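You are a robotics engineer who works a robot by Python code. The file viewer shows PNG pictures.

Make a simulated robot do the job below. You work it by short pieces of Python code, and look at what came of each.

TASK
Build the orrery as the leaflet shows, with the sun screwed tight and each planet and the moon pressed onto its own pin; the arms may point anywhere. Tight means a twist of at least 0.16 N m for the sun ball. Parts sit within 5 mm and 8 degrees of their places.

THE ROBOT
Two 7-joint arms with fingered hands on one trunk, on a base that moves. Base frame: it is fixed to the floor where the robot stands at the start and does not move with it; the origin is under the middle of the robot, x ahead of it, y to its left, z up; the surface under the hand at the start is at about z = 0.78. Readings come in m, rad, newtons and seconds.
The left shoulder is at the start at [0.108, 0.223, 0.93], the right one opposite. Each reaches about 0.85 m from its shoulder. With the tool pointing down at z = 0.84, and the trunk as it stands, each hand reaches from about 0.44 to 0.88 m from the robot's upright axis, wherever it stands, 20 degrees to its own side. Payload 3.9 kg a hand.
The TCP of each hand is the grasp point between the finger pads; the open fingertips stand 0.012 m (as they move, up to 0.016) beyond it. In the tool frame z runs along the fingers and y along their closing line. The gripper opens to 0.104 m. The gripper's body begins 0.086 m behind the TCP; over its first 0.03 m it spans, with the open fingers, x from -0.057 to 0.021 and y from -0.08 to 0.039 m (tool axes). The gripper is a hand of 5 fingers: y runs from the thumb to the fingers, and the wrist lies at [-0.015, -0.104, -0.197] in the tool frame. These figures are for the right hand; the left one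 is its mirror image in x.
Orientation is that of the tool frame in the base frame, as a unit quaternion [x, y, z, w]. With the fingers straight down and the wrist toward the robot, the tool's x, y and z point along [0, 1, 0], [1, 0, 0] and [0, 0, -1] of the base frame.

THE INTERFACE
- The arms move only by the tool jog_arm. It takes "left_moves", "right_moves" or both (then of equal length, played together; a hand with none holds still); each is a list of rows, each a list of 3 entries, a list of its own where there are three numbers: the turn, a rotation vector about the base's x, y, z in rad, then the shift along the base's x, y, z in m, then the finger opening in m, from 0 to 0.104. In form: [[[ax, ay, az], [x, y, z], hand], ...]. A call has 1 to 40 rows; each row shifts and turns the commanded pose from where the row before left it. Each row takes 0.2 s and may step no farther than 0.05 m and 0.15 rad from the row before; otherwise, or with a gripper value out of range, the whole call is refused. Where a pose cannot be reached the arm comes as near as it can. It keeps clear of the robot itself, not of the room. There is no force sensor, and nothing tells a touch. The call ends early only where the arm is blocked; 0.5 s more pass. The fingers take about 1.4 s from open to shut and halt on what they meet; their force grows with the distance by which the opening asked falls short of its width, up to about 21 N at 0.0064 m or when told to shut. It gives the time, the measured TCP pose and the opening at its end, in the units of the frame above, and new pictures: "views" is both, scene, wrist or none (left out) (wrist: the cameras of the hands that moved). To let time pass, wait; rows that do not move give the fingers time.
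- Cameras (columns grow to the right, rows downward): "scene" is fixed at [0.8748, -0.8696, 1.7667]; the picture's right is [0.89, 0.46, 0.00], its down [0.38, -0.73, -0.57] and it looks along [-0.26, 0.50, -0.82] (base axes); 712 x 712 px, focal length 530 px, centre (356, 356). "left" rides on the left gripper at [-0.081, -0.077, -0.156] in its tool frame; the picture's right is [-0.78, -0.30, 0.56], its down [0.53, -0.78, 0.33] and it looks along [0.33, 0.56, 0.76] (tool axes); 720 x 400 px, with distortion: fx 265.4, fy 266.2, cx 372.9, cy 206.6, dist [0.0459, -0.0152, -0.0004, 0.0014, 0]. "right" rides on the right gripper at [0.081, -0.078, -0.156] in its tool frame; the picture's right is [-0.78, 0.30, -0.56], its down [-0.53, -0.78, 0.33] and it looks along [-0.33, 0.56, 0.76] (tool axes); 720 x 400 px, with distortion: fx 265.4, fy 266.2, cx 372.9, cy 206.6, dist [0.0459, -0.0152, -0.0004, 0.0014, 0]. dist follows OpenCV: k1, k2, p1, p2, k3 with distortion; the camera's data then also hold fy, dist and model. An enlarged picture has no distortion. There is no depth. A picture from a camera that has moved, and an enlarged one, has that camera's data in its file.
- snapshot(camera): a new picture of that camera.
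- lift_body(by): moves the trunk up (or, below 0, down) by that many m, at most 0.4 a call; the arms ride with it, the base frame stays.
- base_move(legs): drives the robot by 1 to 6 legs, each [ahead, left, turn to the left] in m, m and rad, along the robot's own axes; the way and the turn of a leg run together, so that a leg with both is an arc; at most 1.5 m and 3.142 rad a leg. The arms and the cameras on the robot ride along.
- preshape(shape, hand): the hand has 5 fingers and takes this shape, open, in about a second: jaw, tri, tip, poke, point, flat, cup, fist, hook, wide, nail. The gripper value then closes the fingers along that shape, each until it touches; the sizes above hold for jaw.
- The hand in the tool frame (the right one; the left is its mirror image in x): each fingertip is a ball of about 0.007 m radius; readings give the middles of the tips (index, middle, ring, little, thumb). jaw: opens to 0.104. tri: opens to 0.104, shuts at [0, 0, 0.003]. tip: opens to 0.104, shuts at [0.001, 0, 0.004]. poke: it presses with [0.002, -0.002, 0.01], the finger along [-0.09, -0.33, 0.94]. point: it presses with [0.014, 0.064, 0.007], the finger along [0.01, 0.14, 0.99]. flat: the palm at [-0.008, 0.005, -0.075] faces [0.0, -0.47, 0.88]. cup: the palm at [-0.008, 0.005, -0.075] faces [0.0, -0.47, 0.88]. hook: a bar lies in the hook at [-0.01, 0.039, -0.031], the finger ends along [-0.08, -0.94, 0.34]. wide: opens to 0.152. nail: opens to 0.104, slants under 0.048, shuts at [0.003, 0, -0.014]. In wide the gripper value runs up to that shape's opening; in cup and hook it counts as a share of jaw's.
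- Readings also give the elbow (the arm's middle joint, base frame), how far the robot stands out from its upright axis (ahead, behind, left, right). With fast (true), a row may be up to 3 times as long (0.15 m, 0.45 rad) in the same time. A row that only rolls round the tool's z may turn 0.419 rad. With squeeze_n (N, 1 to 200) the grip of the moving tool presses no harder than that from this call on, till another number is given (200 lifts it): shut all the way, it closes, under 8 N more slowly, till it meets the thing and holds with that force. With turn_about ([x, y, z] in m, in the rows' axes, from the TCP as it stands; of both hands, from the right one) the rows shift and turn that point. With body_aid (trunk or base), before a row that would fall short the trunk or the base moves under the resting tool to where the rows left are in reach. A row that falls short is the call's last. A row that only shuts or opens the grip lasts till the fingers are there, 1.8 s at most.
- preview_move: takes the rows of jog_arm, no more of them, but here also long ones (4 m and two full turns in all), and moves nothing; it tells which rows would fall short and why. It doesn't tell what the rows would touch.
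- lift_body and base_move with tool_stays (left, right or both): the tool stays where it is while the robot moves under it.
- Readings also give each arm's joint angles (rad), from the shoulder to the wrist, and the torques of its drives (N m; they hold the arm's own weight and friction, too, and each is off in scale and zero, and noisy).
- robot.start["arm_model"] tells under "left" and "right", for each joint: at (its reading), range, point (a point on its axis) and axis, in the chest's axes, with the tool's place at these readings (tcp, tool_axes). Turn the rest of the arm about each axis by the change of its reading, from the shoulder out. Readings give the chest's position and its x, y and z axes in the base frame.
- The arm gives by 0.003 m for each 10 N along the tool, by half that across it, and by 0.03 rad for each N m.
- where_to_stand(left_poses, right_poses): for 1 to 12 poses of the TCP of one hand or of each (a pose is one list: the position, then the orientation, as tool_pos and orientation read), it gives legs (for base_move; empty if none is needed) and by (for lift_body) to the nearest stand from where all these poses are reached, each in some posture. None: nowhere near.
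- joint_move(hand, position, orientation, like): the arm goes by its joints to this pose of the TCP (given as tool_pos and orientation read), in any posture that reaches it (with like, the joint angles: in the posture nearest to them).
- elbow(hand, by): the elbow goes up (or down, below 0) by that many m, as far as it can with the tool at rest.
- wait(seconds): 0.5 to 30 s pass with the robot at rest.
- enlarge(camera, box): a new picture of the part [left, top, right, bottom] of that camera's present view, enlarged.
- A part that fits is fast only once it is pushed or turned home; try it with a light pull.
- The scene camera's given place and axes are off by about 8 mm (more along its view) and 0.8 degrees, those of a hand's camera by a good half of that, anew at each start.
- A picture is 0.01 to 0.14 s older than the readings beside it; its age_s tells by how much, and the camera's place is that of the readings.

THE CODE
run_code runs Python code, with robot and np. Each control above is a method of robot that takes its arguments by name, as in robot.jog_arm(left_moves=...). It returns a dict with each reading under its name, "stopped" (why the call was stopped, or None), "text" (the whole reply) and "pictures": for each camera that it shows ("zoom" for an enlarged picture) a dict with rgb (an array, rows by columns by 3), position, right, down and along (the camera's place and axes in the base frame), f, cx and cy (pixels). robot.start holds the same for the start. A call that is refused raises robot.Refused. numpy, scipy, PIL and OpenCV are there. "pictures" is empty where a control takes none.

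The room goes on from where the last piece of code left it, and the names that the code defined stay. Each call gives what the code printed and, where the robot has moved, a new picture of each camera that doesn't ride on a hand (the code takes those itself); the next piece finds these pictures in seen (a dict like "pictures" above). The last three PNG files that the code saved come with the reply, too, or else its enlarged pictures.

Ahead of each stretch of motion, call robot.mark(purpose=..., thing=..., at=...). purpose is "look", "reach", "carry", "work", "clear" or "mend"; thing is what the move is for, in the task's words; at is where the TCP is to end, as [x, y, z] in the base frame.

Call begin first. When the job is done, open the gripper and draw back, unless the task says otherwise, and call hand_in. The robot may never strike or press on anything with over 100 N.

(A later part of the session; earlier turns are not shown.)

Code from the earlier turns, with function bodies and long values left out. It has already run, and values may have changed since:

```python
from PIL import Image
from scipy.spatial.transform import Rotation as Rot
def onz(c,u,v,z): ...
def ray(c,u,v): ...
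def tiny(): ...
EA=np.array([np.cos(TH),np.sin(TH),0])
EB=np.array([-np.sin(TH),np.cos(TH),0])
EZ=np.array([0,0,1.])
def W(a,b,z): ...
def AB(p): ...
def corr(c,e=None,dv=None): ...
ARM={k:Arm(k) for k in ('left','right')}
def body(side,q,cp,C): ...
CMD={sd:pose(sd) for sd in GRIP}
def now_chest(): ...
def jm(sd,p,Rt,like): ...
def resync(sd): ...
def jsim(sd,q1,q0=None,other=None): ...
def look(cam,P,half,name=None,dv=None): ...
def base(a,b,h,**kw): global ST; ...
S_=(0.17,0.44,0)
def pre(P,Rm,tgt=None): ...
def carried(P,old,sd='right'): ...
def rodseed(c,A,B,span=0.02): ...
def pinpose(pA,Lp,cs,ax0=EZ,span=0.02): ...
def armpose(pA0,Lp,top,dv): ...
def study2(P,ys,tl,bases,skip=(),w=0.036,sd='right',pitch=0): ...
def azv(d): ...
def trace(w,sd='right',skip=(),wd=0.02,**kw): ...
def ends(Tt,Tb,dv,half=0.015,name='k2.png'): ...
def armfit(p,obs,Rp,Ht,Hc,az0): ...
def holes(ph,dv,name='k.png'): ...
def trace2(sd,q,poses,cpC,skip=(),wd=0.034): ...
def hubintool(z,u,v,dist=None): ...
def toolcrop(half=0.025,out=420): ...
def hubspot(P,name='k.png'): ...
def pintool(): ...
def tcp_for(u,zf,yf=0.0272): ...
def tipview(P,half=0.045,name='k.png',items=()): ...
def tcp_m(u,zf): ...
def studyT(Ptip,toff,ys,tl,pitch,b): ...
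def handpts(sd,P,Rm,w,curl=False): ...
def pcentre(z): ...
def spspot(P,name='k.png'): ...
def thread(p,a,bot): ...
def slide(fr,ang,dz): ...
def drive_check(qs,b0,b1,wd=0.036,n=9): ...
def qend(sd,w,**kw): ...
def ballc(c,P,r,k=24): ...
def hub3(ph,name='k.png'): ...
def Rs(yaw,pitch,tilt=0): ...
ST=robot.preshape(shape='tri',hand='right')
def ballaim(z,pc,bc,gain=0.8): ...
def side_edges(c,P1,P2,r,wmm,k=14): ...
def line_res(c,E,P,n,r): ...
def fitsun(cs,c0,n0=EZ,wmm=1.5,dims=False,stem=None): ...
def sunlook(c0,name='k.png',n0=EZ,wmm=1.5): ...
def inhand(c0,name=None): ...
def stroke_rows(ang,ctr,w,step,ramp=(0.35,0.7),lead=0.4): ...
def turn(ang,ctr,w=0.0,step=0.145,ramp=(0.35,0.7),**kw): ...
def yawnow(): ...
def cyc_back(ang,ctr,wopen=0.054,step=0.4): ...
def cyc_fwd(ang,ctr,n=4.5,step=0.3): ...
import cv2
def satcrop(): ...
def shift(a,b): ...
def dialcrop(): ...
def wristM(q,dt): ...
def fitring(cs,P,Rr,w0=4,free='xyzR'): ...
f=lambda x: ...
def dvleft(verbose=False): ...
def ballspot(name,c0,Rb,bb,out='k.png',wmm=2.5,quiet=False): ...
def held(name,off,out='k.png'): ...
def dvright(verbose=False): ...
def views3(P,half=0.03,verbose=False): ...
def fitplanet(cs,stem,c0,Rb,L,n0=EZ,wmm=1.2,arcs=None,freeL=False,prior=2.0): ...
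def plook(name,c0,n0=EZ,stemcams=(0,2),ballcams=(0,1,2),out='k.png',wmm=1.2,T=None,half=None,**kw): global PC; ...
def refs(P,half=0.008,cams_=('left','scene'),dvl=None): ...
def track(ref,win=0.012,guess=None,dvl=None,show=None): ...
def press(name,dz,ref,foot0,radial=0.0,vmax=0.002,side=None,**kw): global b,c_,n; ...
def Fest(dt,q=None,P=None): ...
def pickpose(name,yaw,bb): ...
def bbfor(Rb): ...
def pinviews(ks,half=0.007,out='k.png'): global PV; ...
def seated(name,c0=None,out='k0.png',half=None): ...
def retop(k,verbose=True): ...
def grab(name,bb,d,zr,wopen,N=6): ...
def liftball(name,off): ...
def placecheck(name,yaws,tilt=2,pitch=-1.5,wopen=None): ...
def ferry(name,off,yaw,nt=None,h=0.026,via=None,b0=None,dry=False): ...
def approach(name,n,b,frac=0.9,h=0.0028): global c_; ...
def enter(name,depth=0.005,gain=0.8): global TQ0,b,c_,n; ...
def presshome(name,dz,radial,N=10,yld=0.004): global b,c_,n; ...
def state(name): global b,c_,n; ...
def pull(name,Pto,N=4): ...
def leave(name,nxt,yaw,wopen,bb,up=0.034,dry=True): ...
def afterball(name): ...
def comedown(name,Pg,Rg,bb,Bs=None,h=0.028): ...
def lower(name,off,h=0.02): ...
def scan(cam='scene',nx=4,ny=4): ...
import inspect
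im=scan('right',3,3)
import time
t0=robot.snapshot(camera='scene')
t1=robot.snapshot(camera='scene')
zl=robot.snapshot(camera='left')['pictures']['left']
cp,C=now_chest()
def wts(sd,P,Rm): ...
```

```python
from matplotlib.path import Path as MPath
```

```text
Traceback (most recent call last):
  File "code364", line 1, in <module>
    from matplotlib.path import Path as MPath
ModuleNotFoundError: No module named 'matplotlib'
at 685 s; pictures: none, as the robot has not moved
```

```python
mask=np.zeros((800,1440),np.uint8)
cv2.fillPoly(mask,[np.array([(700,560),(720,440),(790,350),(900,310),(1000,330),(1100,400),(1330,545),(1440,545),(1440,800),(1030,800),(960,620),(820,665),(720,615)])],1)
camp=np.array([0.081,-0.078,-0.156]); camR=np.array([[-0.78,0.30,-0.56],[-0.53,-0.78,0.33],[-0.33,0.56,0.76]]).T
ga,gb=np.meshgrid(np.arange(-0.3,0.75,0.05),np.arange(-1.1,0.6,0.05)); G=np.stack([ga.ravel(),gb.ravel(),0*ga.ravel()+0.01],1)
wgt=np.exp(-((G[:,0]-0.5)**2+(G[:,1]+0.3)**2)/(2*0.6**2))
GW=G[:,:1]*EA+G[:,1:2]*EB+G[:,2:]*EZ
def vis(P,Rm):
    c=P+Rm@camp; X=(GW-c)@(Rm@camR); ok=X[:,2]>0.05
    u=372.9+265.4*X[:,0]/X[:,2].clip(0.05); v=206.6+266*X[:,1]/X[:,2].clip(0.05); ok&=(u>5)&(u<715)&(v>5)&(v<395)
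    ok&=mask[(2*v).clip(0,799).astype(int),(2*u).clip(0,1439).astype(int)]==0
    ca=AB(c)
    for z in (0.78,0.68):
        if ca[2]>z:
            s=(ca[2]-z)/(ca[2]-0.01); aa=ca[0]+s*(G[:,0]-ca[0]); ok&=~((aa>0.25)&(aa<0.845))
    return ok
cp,C=now_chest(); res=[]; rng=np.random.default_rng(0)
for i in range(6000):
    P=W(rng.uniform(-0.15,0.15),rng.uniform(-0.3,0.0),rng.uniform(0.6,0.9)); y=rng.uniform(-60,200); pt=rng.uniform(-30,40); tl=rng.uniform(-30,30)
    Rm=Rs(y,pt,tl); sc=(vis(P,Rm)*wgt).sum()/wgt.sum(); res.append((sc,AB(P),y,pt,tl))
res.sort(key=lambda x:-x[0]); n=0
for sc,p,y,pt,tl in res[:400]:
    q,ok=ARM['right'].ik(C.T@(W(*p)-cp),C.T@Rs(y,pt,tl),np.array([0.1,0.4,-0.5,1.0,0.6,-0.8,0.0]),60)
    if ok and ARM['right'].margin(q)>0.1:
        print('%.2f'%sc,p.round(2),round(y),round(pt),round(tl),q.round(2)); n+=1
        if n>25: break
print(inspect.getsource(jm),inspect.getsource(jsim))
tiny()
```

```text
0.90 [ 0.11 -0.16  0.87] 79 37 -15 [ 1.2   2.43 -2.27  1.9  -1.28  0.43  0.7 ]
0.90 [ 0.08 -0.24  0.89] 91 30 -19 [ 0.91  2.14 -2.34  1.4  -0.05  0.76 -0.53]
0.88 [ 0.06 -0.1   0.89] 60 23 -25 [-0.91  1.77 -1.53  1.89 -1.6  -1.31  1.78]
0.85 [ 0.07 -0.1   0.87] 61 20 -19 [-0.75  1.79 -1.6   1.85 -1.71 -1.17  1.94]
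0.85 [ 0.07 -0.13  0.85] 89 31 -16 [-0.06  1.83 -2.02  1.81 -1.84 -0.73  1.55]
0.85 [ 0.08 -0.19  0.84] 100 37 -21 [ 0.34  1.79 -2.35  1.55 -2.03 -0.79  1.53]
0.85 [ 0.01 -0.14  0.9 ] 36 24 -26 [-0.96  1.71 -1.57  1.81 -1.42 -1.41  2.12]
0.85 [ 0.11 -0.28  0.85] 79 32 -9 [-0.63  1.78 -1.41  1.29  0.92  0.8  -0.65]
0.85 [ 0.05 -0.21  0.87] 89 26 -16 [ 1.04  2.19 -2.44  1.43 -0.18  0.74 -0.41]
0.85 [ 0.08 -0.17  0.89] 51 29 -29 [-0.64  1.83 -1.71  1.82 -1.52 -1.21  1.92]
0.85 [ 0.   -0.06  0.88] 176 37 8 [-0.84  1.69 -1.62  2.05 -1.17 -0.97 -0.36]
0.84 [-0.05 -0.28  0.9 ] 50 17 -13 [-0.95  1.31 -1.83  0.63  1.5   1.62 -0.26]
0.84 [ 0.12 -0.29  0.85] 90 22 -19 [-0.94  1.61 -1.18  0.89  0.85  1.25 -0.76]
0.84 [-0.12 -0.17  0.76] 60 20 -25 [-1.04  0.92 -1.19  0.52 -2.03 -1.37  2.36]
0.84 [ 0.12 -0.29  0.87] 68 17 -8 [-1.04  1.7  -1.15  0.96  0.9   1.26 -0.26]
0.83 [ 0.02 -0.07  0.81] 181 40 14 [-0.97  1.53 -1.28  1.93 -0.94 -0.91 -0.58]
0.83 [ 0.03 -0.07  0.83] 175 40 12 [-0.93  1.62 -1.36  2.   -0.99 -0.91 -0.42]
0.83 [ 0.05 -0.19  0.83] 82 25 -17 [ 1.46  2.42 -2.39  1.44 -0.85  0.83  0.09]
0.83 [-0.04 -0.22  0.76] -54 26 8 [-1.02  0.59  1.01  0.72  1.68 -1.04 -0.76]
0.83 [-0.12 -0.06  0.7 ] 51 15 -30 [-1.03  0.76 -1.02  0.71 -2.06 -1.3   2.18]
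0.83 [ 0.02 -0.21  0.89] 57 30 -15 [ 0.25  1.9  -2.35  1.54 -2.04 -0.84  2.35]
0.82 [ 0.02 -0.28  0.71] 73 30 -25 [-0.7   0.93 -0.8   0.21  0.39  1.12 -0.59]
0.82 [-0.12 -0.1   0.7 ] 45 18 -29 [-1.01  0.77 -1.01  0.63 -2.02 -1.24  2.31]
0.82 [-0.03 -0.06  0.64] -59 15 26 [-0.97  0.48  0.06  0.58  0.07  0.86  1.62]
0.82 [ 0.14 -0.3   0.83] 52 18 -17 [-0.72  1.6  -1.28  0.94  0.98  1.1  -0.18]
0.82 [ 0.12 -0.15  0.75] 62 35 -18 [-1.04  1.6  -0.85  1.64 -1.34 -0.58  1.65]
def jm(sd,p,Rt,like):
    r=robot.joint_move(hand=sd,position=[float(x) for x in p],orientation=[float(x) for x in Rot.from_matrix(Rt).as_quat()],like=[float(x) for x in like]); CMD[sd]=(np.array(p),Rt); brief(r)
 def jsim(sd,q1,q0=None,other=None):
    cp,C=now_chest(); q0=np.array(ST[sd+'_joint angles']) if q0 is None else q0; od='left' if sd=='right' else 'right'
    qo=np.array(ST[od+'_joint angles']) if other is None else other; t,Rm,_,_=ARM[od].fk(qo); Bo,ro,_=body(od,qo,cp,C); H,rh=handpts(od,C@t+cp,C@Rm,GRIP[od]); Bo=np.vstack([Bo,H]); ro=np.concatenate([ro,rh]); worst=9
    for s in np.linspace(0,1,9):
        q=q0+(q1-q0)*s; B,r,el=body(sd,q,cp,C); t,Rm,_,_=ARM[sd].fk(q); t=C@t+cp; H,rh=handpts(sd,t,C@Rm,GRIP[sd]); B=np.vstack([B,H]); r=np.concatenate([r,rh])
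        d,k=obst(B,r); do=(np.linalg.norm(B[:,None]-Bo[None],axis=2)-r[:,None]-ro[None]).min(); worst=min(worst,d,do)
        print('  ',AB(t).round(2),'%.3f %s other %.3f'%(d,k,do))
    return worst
at 685 s; pictures: t.png
```

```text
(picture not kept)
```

```python
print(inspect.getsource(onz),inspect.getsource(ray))
s=robot.snapshot(camera='scene')['pictures']['scene']; s['cam']='scene'; sc_=corr(s); print(AB(sc_['position']))
for nm,(u,v,z) in dict(leg1=(241.5,198,0),leg2=(297,168,0),leg3=(161,127,0),door=(462,85,0),tcorner=(205,53,0.76),ac=(590,160,0),yel=(5,412,0),mainleg=(567,370,0),mainleg2=(270,638,0),redleg=(240,665,0)).items(): print(nm,AB(onz(sc_,u,v,z)).round(2))
for bs in [(-0.4,0.3,0),(-0.4,0.44,0),(-0.45,0.2,0)]:
    d=W(bs[0]-0.17,bs[1]-0.44,0)
    for y,pt,tl in [(195,24,-3),(150,24,-3),(120,24,-3),(100,24,-10),(80,24,-10),(60,20,-10)]:
        print(bs,y,'%.2f'%((vis(W(0.5,0.17,1.0)+d,Rs(y,pt,tl))*wgt).sum()/wgt.sum()))
tiny()
```

```text
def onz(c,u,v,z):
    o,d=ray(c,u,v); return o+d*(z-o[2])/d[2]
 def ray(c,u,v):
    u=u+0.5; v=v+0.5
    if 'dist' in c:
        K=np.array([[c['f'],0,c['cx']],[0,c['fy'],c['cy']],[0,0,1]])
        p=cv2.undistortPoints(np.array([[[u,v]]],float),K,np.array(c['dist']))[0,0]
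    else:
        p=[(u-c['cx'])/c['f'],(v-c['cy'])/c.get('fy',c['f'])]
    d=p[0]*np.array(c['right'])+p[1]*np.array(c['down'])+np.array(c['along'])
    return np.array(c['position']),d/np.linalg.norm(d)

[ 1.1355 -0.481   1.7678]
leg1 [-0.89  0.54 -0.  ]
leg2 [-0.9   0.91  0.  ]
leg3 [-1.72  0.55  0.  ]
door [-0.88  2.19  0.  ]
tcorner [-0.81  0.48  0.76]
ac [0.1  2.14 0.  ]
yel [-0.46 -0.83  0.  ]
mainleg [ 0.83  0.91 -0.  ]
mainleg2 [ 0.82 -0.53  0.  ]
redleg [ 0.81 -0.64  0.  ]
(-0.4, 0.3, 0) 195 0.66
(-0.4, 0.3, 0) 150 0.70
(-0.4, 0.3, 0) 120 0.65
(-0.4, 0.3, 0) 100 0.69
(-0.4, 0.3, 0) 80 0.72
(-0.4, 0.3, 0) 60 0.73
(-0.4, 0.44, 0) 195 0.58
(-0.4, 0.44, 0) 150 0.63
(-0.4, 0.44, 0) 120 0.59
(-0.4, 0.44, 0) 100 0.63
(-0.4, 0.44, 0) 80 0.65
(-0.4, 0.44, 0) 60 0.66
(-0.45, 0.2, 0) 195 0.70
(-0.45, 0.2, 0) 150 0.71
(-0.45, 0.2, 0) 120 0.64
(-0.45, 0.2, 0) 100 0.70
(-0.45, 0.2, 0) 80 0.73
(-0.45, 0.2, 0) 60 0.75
at 685 s; pictures: t.png
```

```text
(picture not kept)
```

```python
qs={sd:np.array(ST[sd+'_joint angles']) for sd in ('left','right')}
drive_check(qs,S_,(-0.4,0.2,0),wd=0.04,n=9)
tiny()
```

```text
left [0.66 0.64 1.14] hand 0.169 leaf arm 0.123 leaf | right [0.5  0.16 1.03] hand 0.113 leaf arm 0.127 leaf
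left [0.59 0.61 1.14] hand 0.153 leaf arm 0.122 leaf | right [0.43 0.13 1.03] hand 0.098 leaf arm 0.107 leaf
left [0.52 0.58 1.14] hand 0.114 leaf arm 0.131 leaf | right [0.35 0.1  1.03] hand 0.101 leaf arm 0.123 leaf
left [0.45 0.55 1.14] hand 0.076 leaf arm 0.116 leaf | right [0.28 0.07 1.03] hand 0.126 leaf arm 0.166 leaf
left [0.38 0.52 1.14] hand 0.090 leaf arm 0.130 leaf | right [0.21 0.04 1.03] hand 0.175 leaf arm 0.220 leaf
left [0.31 0.49 1.14] hand 0.134 leaf arm 0.168 leaf | right [0.14 0.01 1.03] hand 0.234 leaf arm 0.279 leaf
left [0.24 0.46 1.14] hand 0.182 leaf arm 0.220 leaf | right [ 0.07 -0.02  1.03] hand 0.295 leaf arm 0.341 leaf
left [0.17 0.43 1.14] hand 0.240 leaf arm 0.279 leaf | right [-0.   -0.05  1.03] hand 0.357 leaf arm 0.403 leaf
left [0.09 0.4  1.14] hand 0.301 leaf arm 0.341 leaf | right [-0.07 -0.08  1.03] hand 0.419 leaf arm 0.464 leaf
at 685 s; pictures: t.png
```

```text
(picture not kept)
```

```python
robot.mark(purpose='mend',thing='Venus (find the dropped ball)',at=W(-0.07,-0.07,1.03).tolist())
base(-0.4,0.2,0)
z=robot.snapshot(camera='right')['pictures']['right']
Image.fromarray(z['rgb']).resize((1440,800),Image.LANCZOS).save('r.png')
zl=robot.snapshot(camera='left')['pictures']['left']
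Image.fromarray(zl['rgb']).resize((1440,800),Image.LANCZOS).save('l.png')
```

```text
t 688.6 None base [-0.3925  0.2055] h 0.7 [('left', [0.101, 0.41, 1.144]), ('right', [-0.061, -0.066, 1.029])]
at 689 s; pictures: scene, r.png, l.png
```

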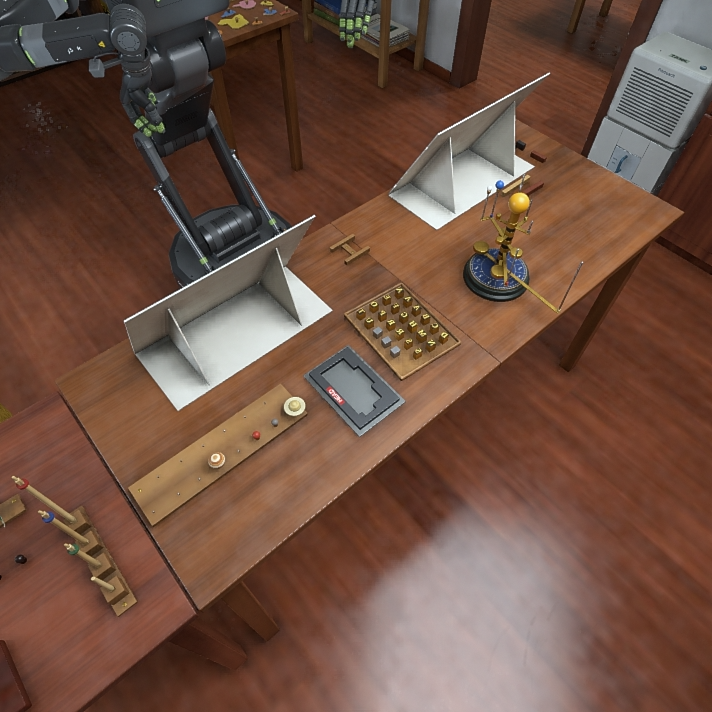

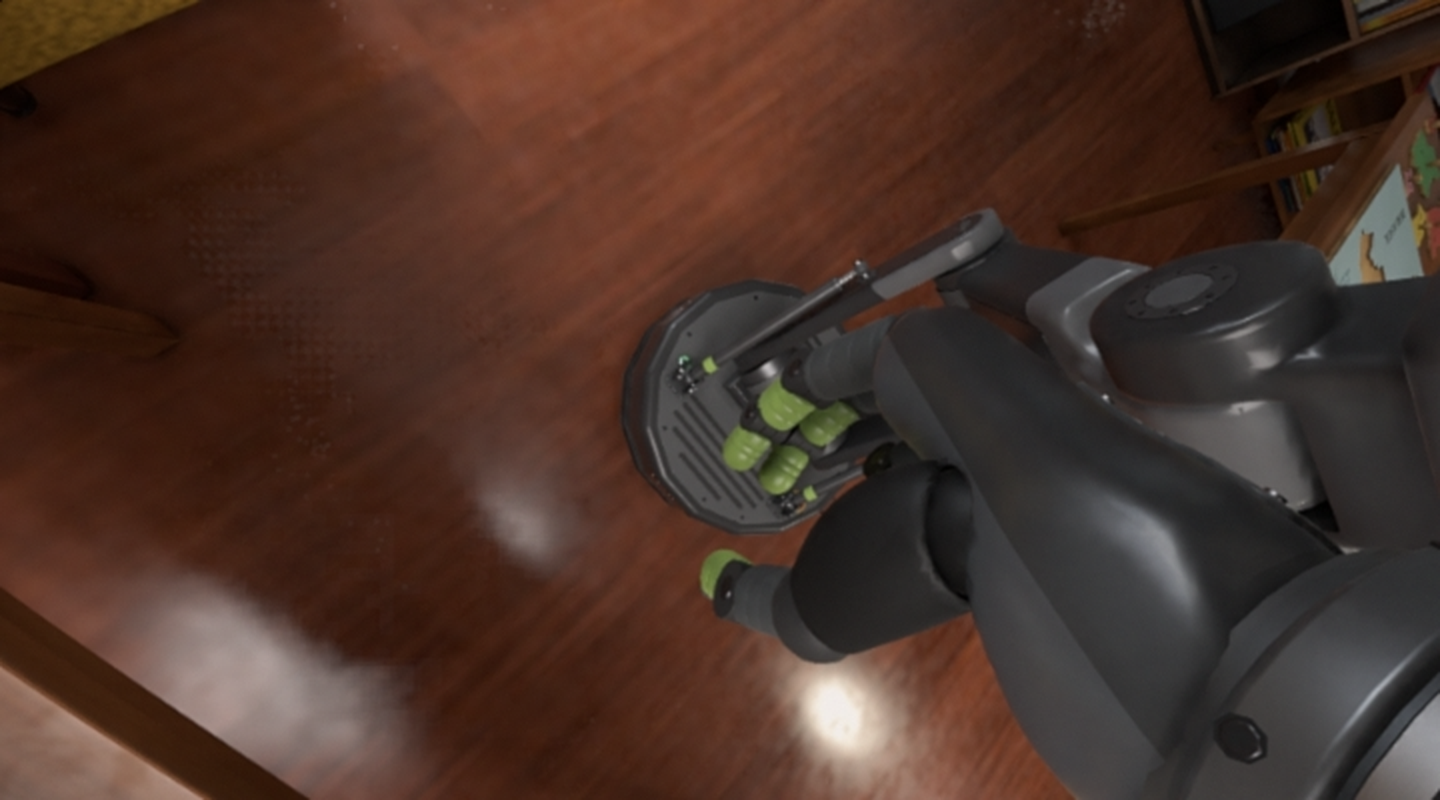

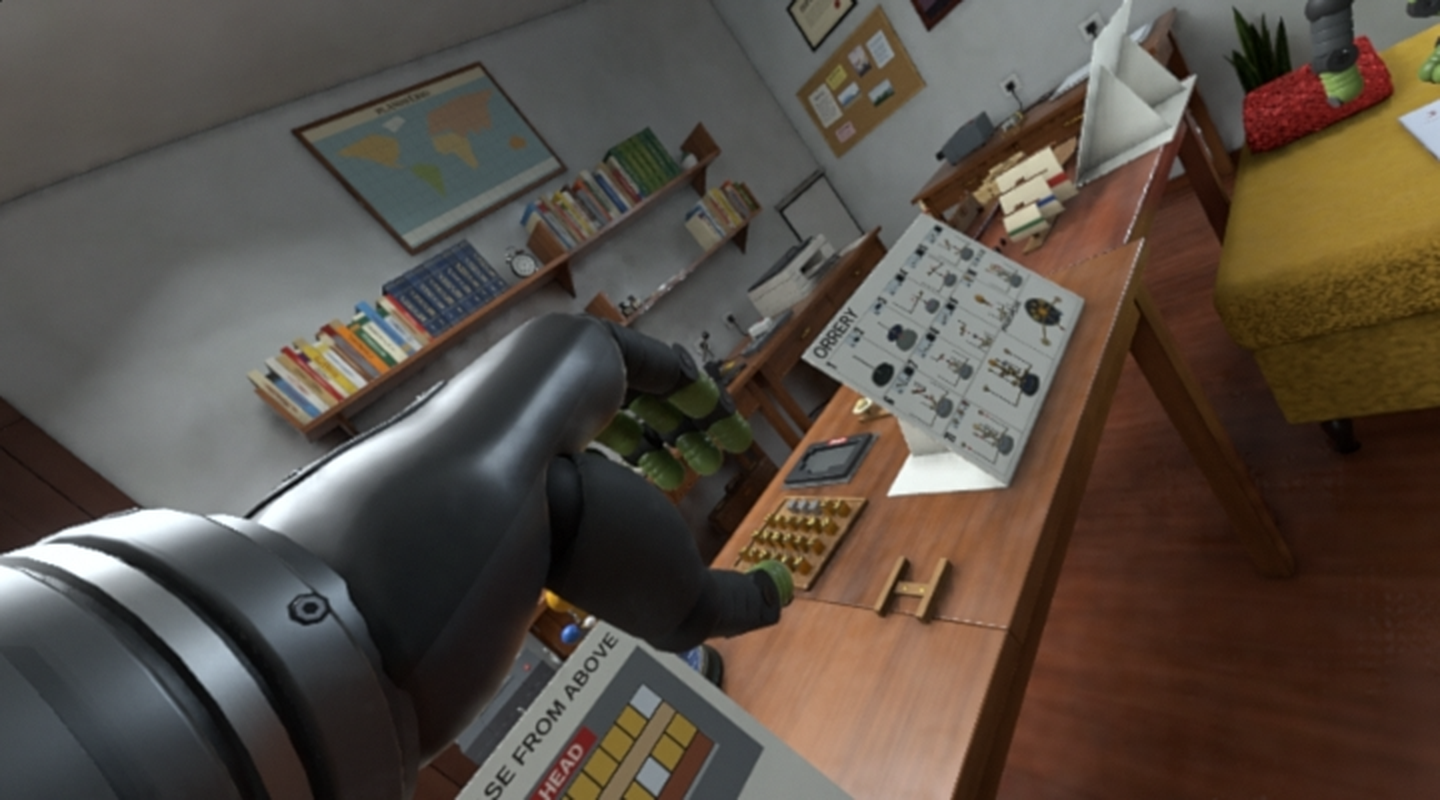

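```python
def tiles(cam,nx=3,ny=3):
    Wd,H=(712,712) if cam=='scene' else (720,400); out=[]
    for j in range(ny):
        for i in range(nx):
            hw=Wd/nx/2*1.15; hh=H/ny/2*1.15; cx=min(max(Wd*(i+.5)/nx,hw),Wd-hw); cy=min(max(H*(j+.5)/ny,hh),H-hh)
            z=robot.enlarge(camera=cam,box=[int(cx-hw),int(cy-hh),int(cx+hw),int(cy+hh)])['pictures']['zoom']; z['cam']=cam; out.append(corr(z))
    return out
def ortho(ts,z=0.009,ar=(-1.0,1.8),br=(-1.5,1.3),res=0.002):
    aa,bb_=np.meshgrid(np.arange(ar[1],ar[0],-res),np.arange(br[1],br[0],-res),indexing='ij')
    P=aa[...,None]*EA+bb_[...,None]*EB+z*EZ; out=np.zeros(aa.shape+(3,),np.uint8)
    for c in ts:
        X=(P-c['position'])@np.stack([c['right'],c['down'],c['along']],1); d=X[...,2].clip(0.02)
        u=(c['cx']+c['f']*X[...,0]/d-0.5).astype(np.float32); v=(c['cy']+c.get('fy',c['f'])*X[...,1]/d-0.5).astype(np.float32)
        H,Wd=c['rgb'].shape[:2]; m=(X[...,2]>0.02)&(u>0)&(u<Wd-1)&(v>0)&(v<H-1)
        im=cv2.remap(c['rgb'],u,v,cv2.INTER_LINEAR); out[m]=im[m]
    for a in np.arange(np.ceil(ar[0]*2)/2,ar[1],0.5):
        for b in np.arange(np.ceil(br[0]*2)/2,br[1],0.5):
            p=(int((br[1]-b)/res),int((ar[1]-a)/res)); cv2.drawMarker(out,p,(0,255,255),cv2.MARKER_CROSS,8,1); cv2.putText(out,'%.1f,%.1f'%(a,b),(p[0]+4,p[1]-4),0,0.4,(0,255,255))
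    return out
TR=tiles('right',4,4); Image.fromarray(ortho(TR)).save('o1.png')
TS=tiles('scene',4,4); Image.fromarray(ortho(TS,ar=(-1.5,2.5),br=(-1.5,2.5),res=0.003)).save('o2.png')
```

```text
at 689 s; pictures: o1.png, o2.png
```

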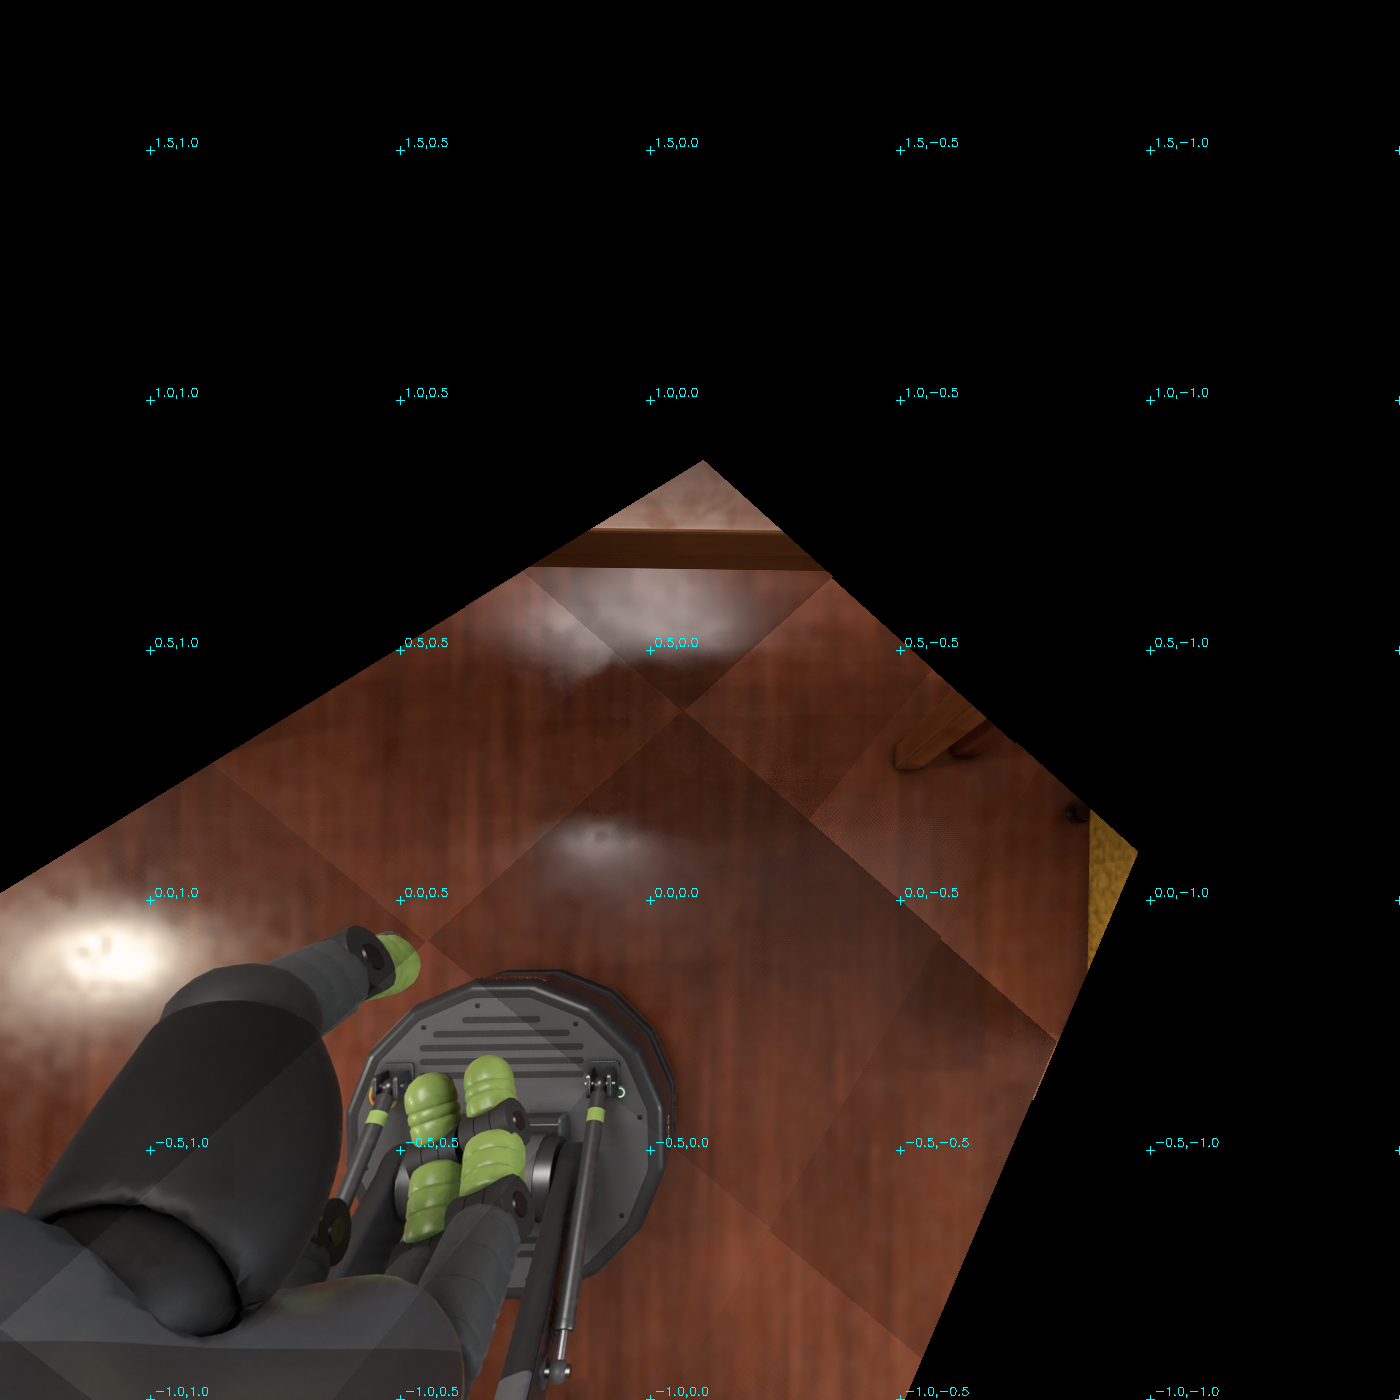

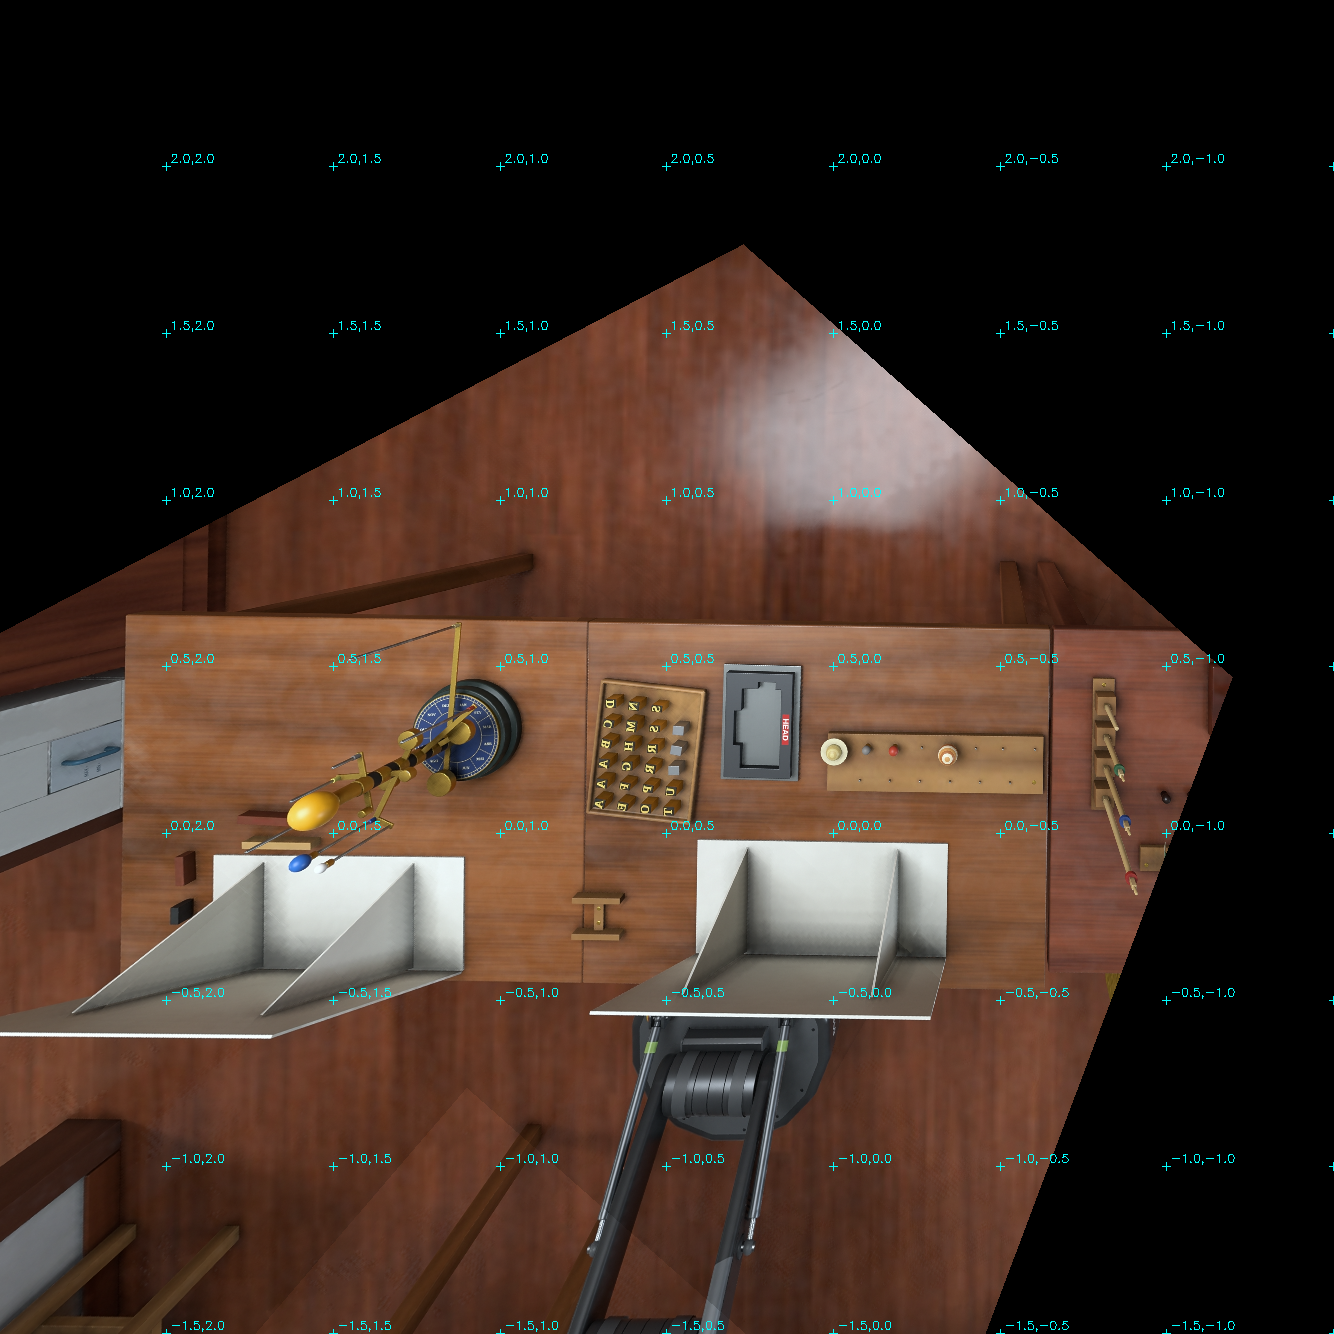

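```python
a=look('scene',CMD['right'][0]+0.05*EZ,0.12); b_=look('left',CMD['right'][0]+0.05*EZ,0.1)
z=robot.enlarge(camera='right',box=[350,170,530,270])['pictures']['zoom']
Image.fromarray(np.hstack([a['rgb'],np.vstack([b_['rgb'][:356],z['rgb'][:356]])])).save('k.png')
rows=[]
for y0 in (20,80):
    rows.append(np.hstack([robot.enlarge(camera='left',box=[x0,y0,x0+120,y0+67])['pictures']['zoom']['rgb'][:398] for x0 in (460,575)]))
Image.fromarray(np.vstack(rows)).save('l.png')
TL=tiles('left',4,4); Image.fromarray(ortho(TL,ar=(-1.0,2.5),br=(-3,1.0),res=0.003)).save('o1.png')
```

```text
at 689 s; pictures: k.png, l.png, o1.png
```

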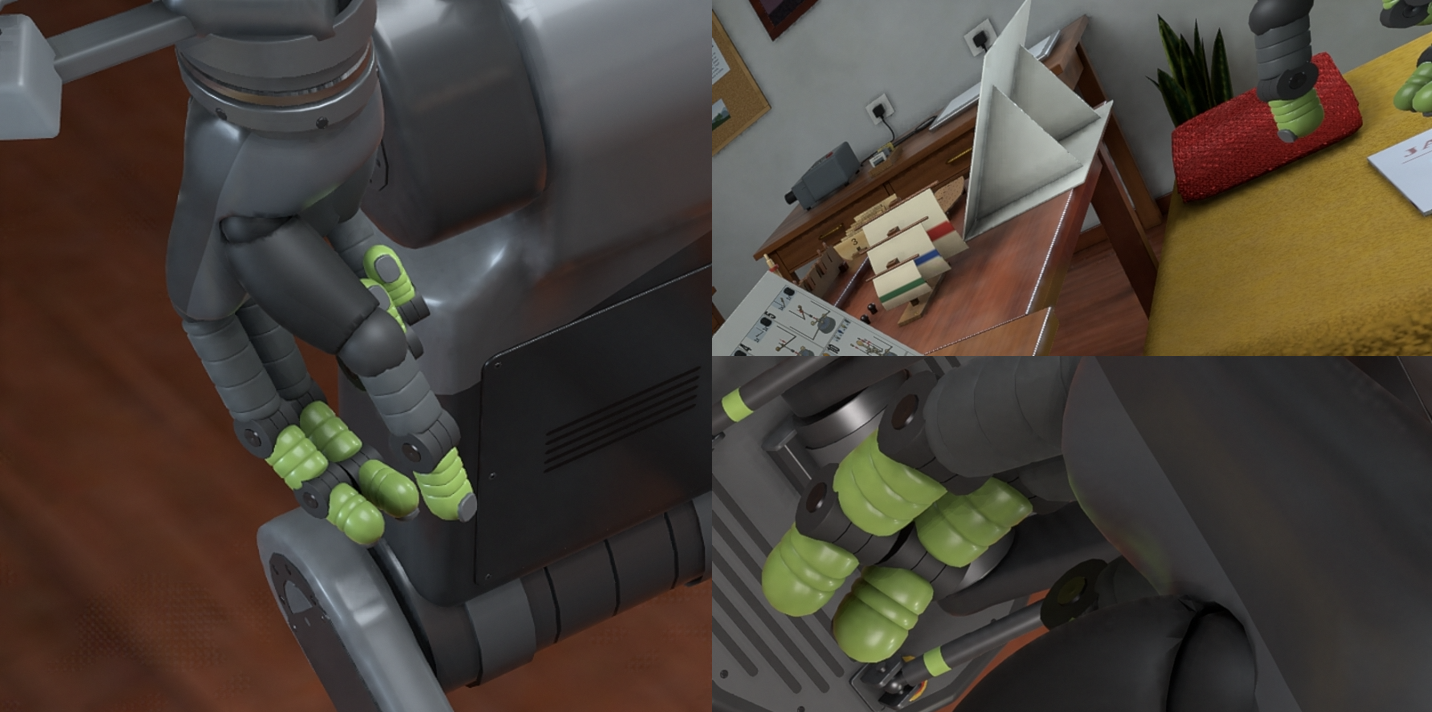

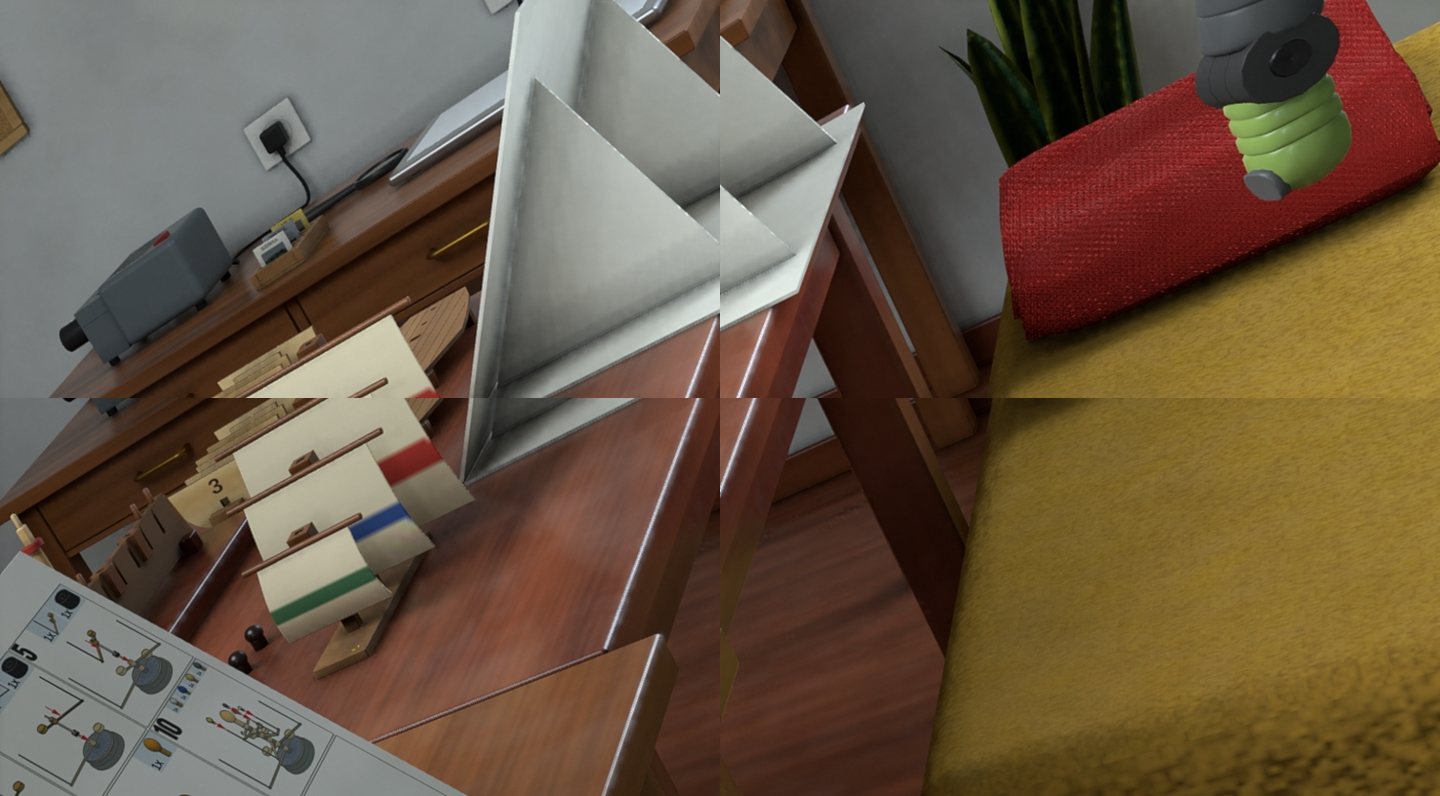

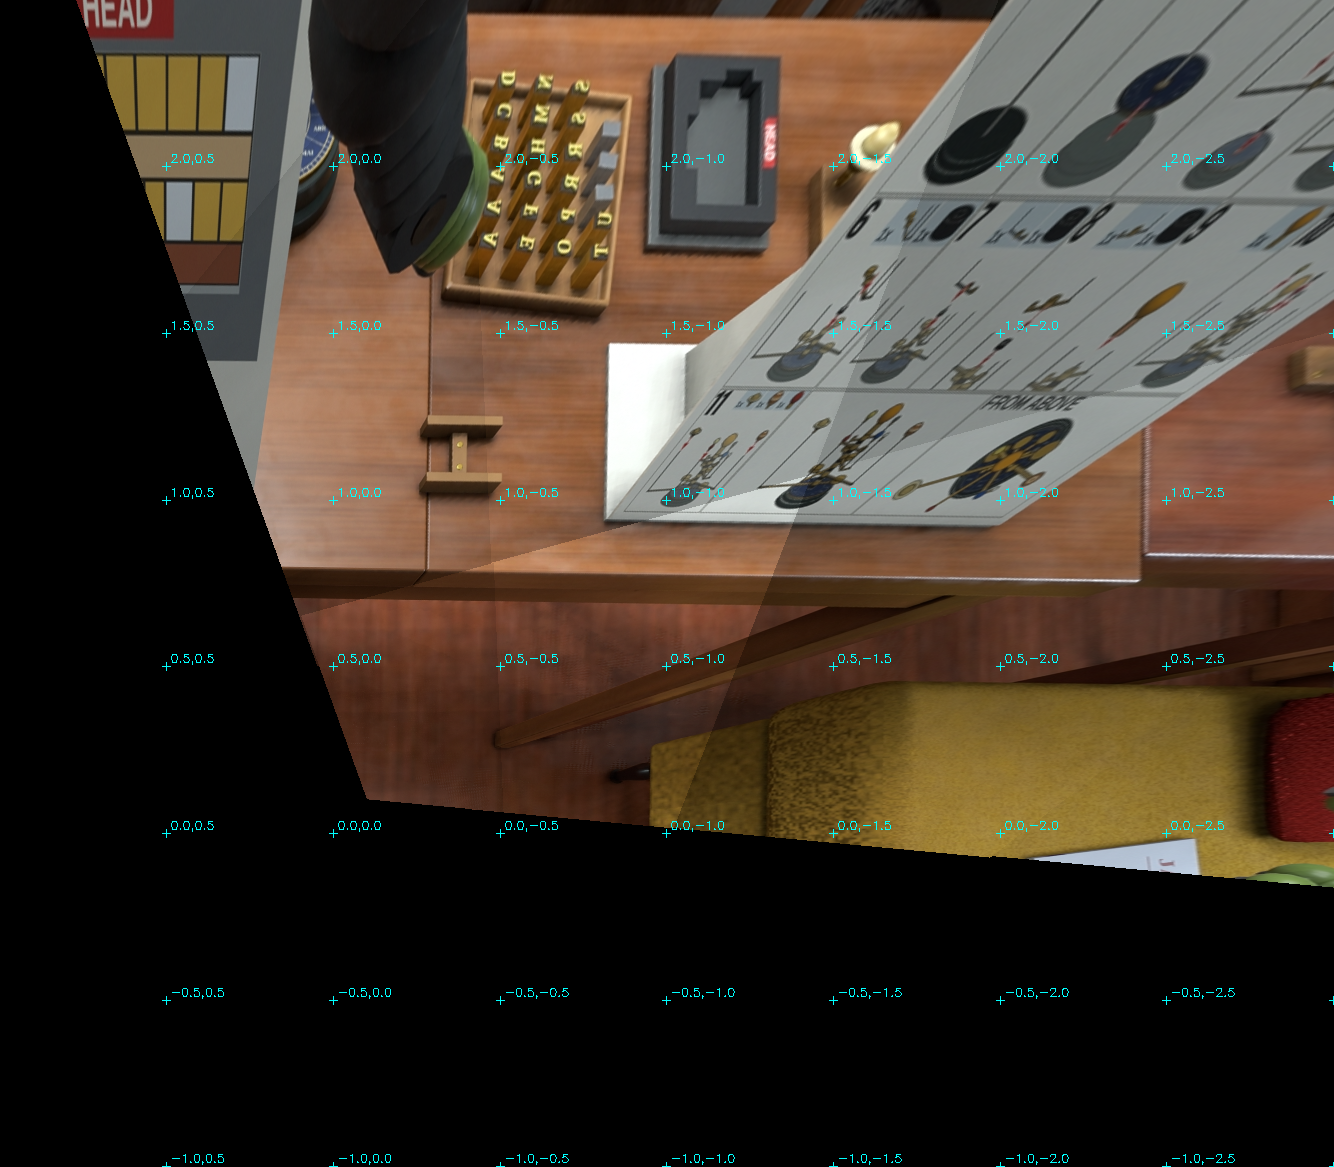

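```python
for sd in ('left','right'):
    H_,r_=handpts(sd,*CMD[sd],0.04); B_,rr,el=body(sd,np.array(ST[sd+'_joint angles']),*now_chest())
    print(sd,'max a hand',(H_@EA+r_).max().round(3),'arm',(B_@EA+rr).max().round(3),'elbow',AB(el))
print(robot.start['chest position'],robot.start['chest axes'],robot.start['trunk travel left (down, up)'])
print(robot.start['arm_model']['right'])
tiny()
```

```text
left max a hand 0.153 arm 0.119 elbow [-0.2683  0.7272  1.1813]
right max a hand 0.003 arm 0.003 elbow [-0.2244 -0.3018  1.2302]
[0.0722, -0.0009, 0.9431] [[0.9378, 0.0007, -0.3472], [0.0, 1.0, 0.002], [0.3472, -0.0019, 0.9378]] [-0.075, 0.316]
{'at': [0.70127, 1.85598, 0.86149, 1.83068, 2.01341, -2.00381, 0.52116], 'range': [[-1.15192, 2.96706], [-0.40143, 2.56563], [-2.56563, 2.56563], [0.03491, 2.51327], [-2.86234, 2.86234], [-2.00713, 2.00713], [-3.00197, 3.00197]], 'point': [[0.0379, -0.1517, 0.0004], [0.0379, -0.2212, 0.0006], [0.0199, -0.3154, 0.0218], [-0.0214, -0.5311, 0.091], [-0.0179, -0.5045, 0.1861], [-0.003, -0.411, 0.3686], [0.0433, -0.4112, 0.339]], 'axis': [[-0.0007, -1.0, 0.0019], [-0.7627, -0.0007, -0.6467], [-0.1826, -0.9591, 0.2164], [-0.9828, 0.1839, -0.0144], [0.072, 0.4546, 0.8878], [0.2675, -0.8663, 0.4219], [0.842, -0.0028, -0.5395]], 'slides': [False, False, False, False, False, False, False], 'tcp': [0.1635, -0.3967, 0.22], 'tool_axes': [[0.0013, 1.0, -0.0031], [0.9376, -0.0001, 0.3478], [0.3478, -0.0033, -0.9376]]}
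at 689 s; pictures: t.png
```

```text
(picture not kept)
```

```python
robot.mark(purpose='mend',thing='Venus (find the dropped ball)',at=(CMD['right'][0]-0.375*EZ).tolist())
ST=robot.lift_body(by=-0.375)
for sd in CMD: resync(sd)
print(ST['text'])
z=robot.snapshot(camera='right')['pictures']['right']
Image.fromarray(z['rgb']).resize((1440,800),Image.LANCZOS).save('r.png')
zl=robot.snapshot(camera='left')['pictures']['left']
Image.fromarray(zl['rgb']).resize((1440,800),Image.LANCZOS).save('l.png')
```

```text
clock: 693.8
left_tool_pos: [0.2484, 0.3396, 0.7709]
left_orientation: [0.939, 0.113, 0.036, 0.322]
left_width: 0.0453
left_shape: jaw
left_fingertips: [[-0.0052, 0.0301, 0.0033], [0.0116, 0.0286, 0.0045], [0.0277, 0.0299, 0.0003], [0.0423, 0.0322, -0.0121], [0.0, -0.0301, 0.0028]]
left_joint angles: [0.546, 1.244, 0.319, 2.344, 1.895, -0.764, -0.311]
left_joint torques: [5.67, 10.76, 5.77, 0.1, 0.43, 1.06, 0.1]
left_elbow: [0.0718, 0.773, 0.73]
right_tool_pos: [-0.0773, -0.04, 0.588]
right_orientation: [-0.661, 0.74, -0.055, 0.116]
right_width: 0.0286
right_shape: tri
right_fingertips: [[0.0084, 0.022, 0.0036], [-0.0085, 0.0214, 0.0045], [-0.0249, -0.0071, -0.0548], [-0.0358, -0.0085, -0.062], [-0.0002, -0.0218, 0.0037]]
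right_joint angles: [1.283, 1.253, -0.777, 2.501, 1.826, -1.929, -2.189]
right_joint torques: [5.22, 7.52, 4.64, 1.95, 0.62, -0.34, 0.03]
right_elbow: [-0.2557, -0.2446, 0.7533]
trunk travel left (down, up): [-0.003, 0.389]
robot x, y, heading: [-0.2872, 0.3376, -0.371]
stands out: [0.55, 0.466, 0.613, 0.601]
chest position: [-0.1759, 0.2941, 0.8479]
chest axes: [[0.8017, -0.3138, -0.5087], [0.3644, 0.9312, -0.0002], [0.4738, -0.1852, 0.8609]]
at 694 s; pictures: scene, r.png, l.png
```

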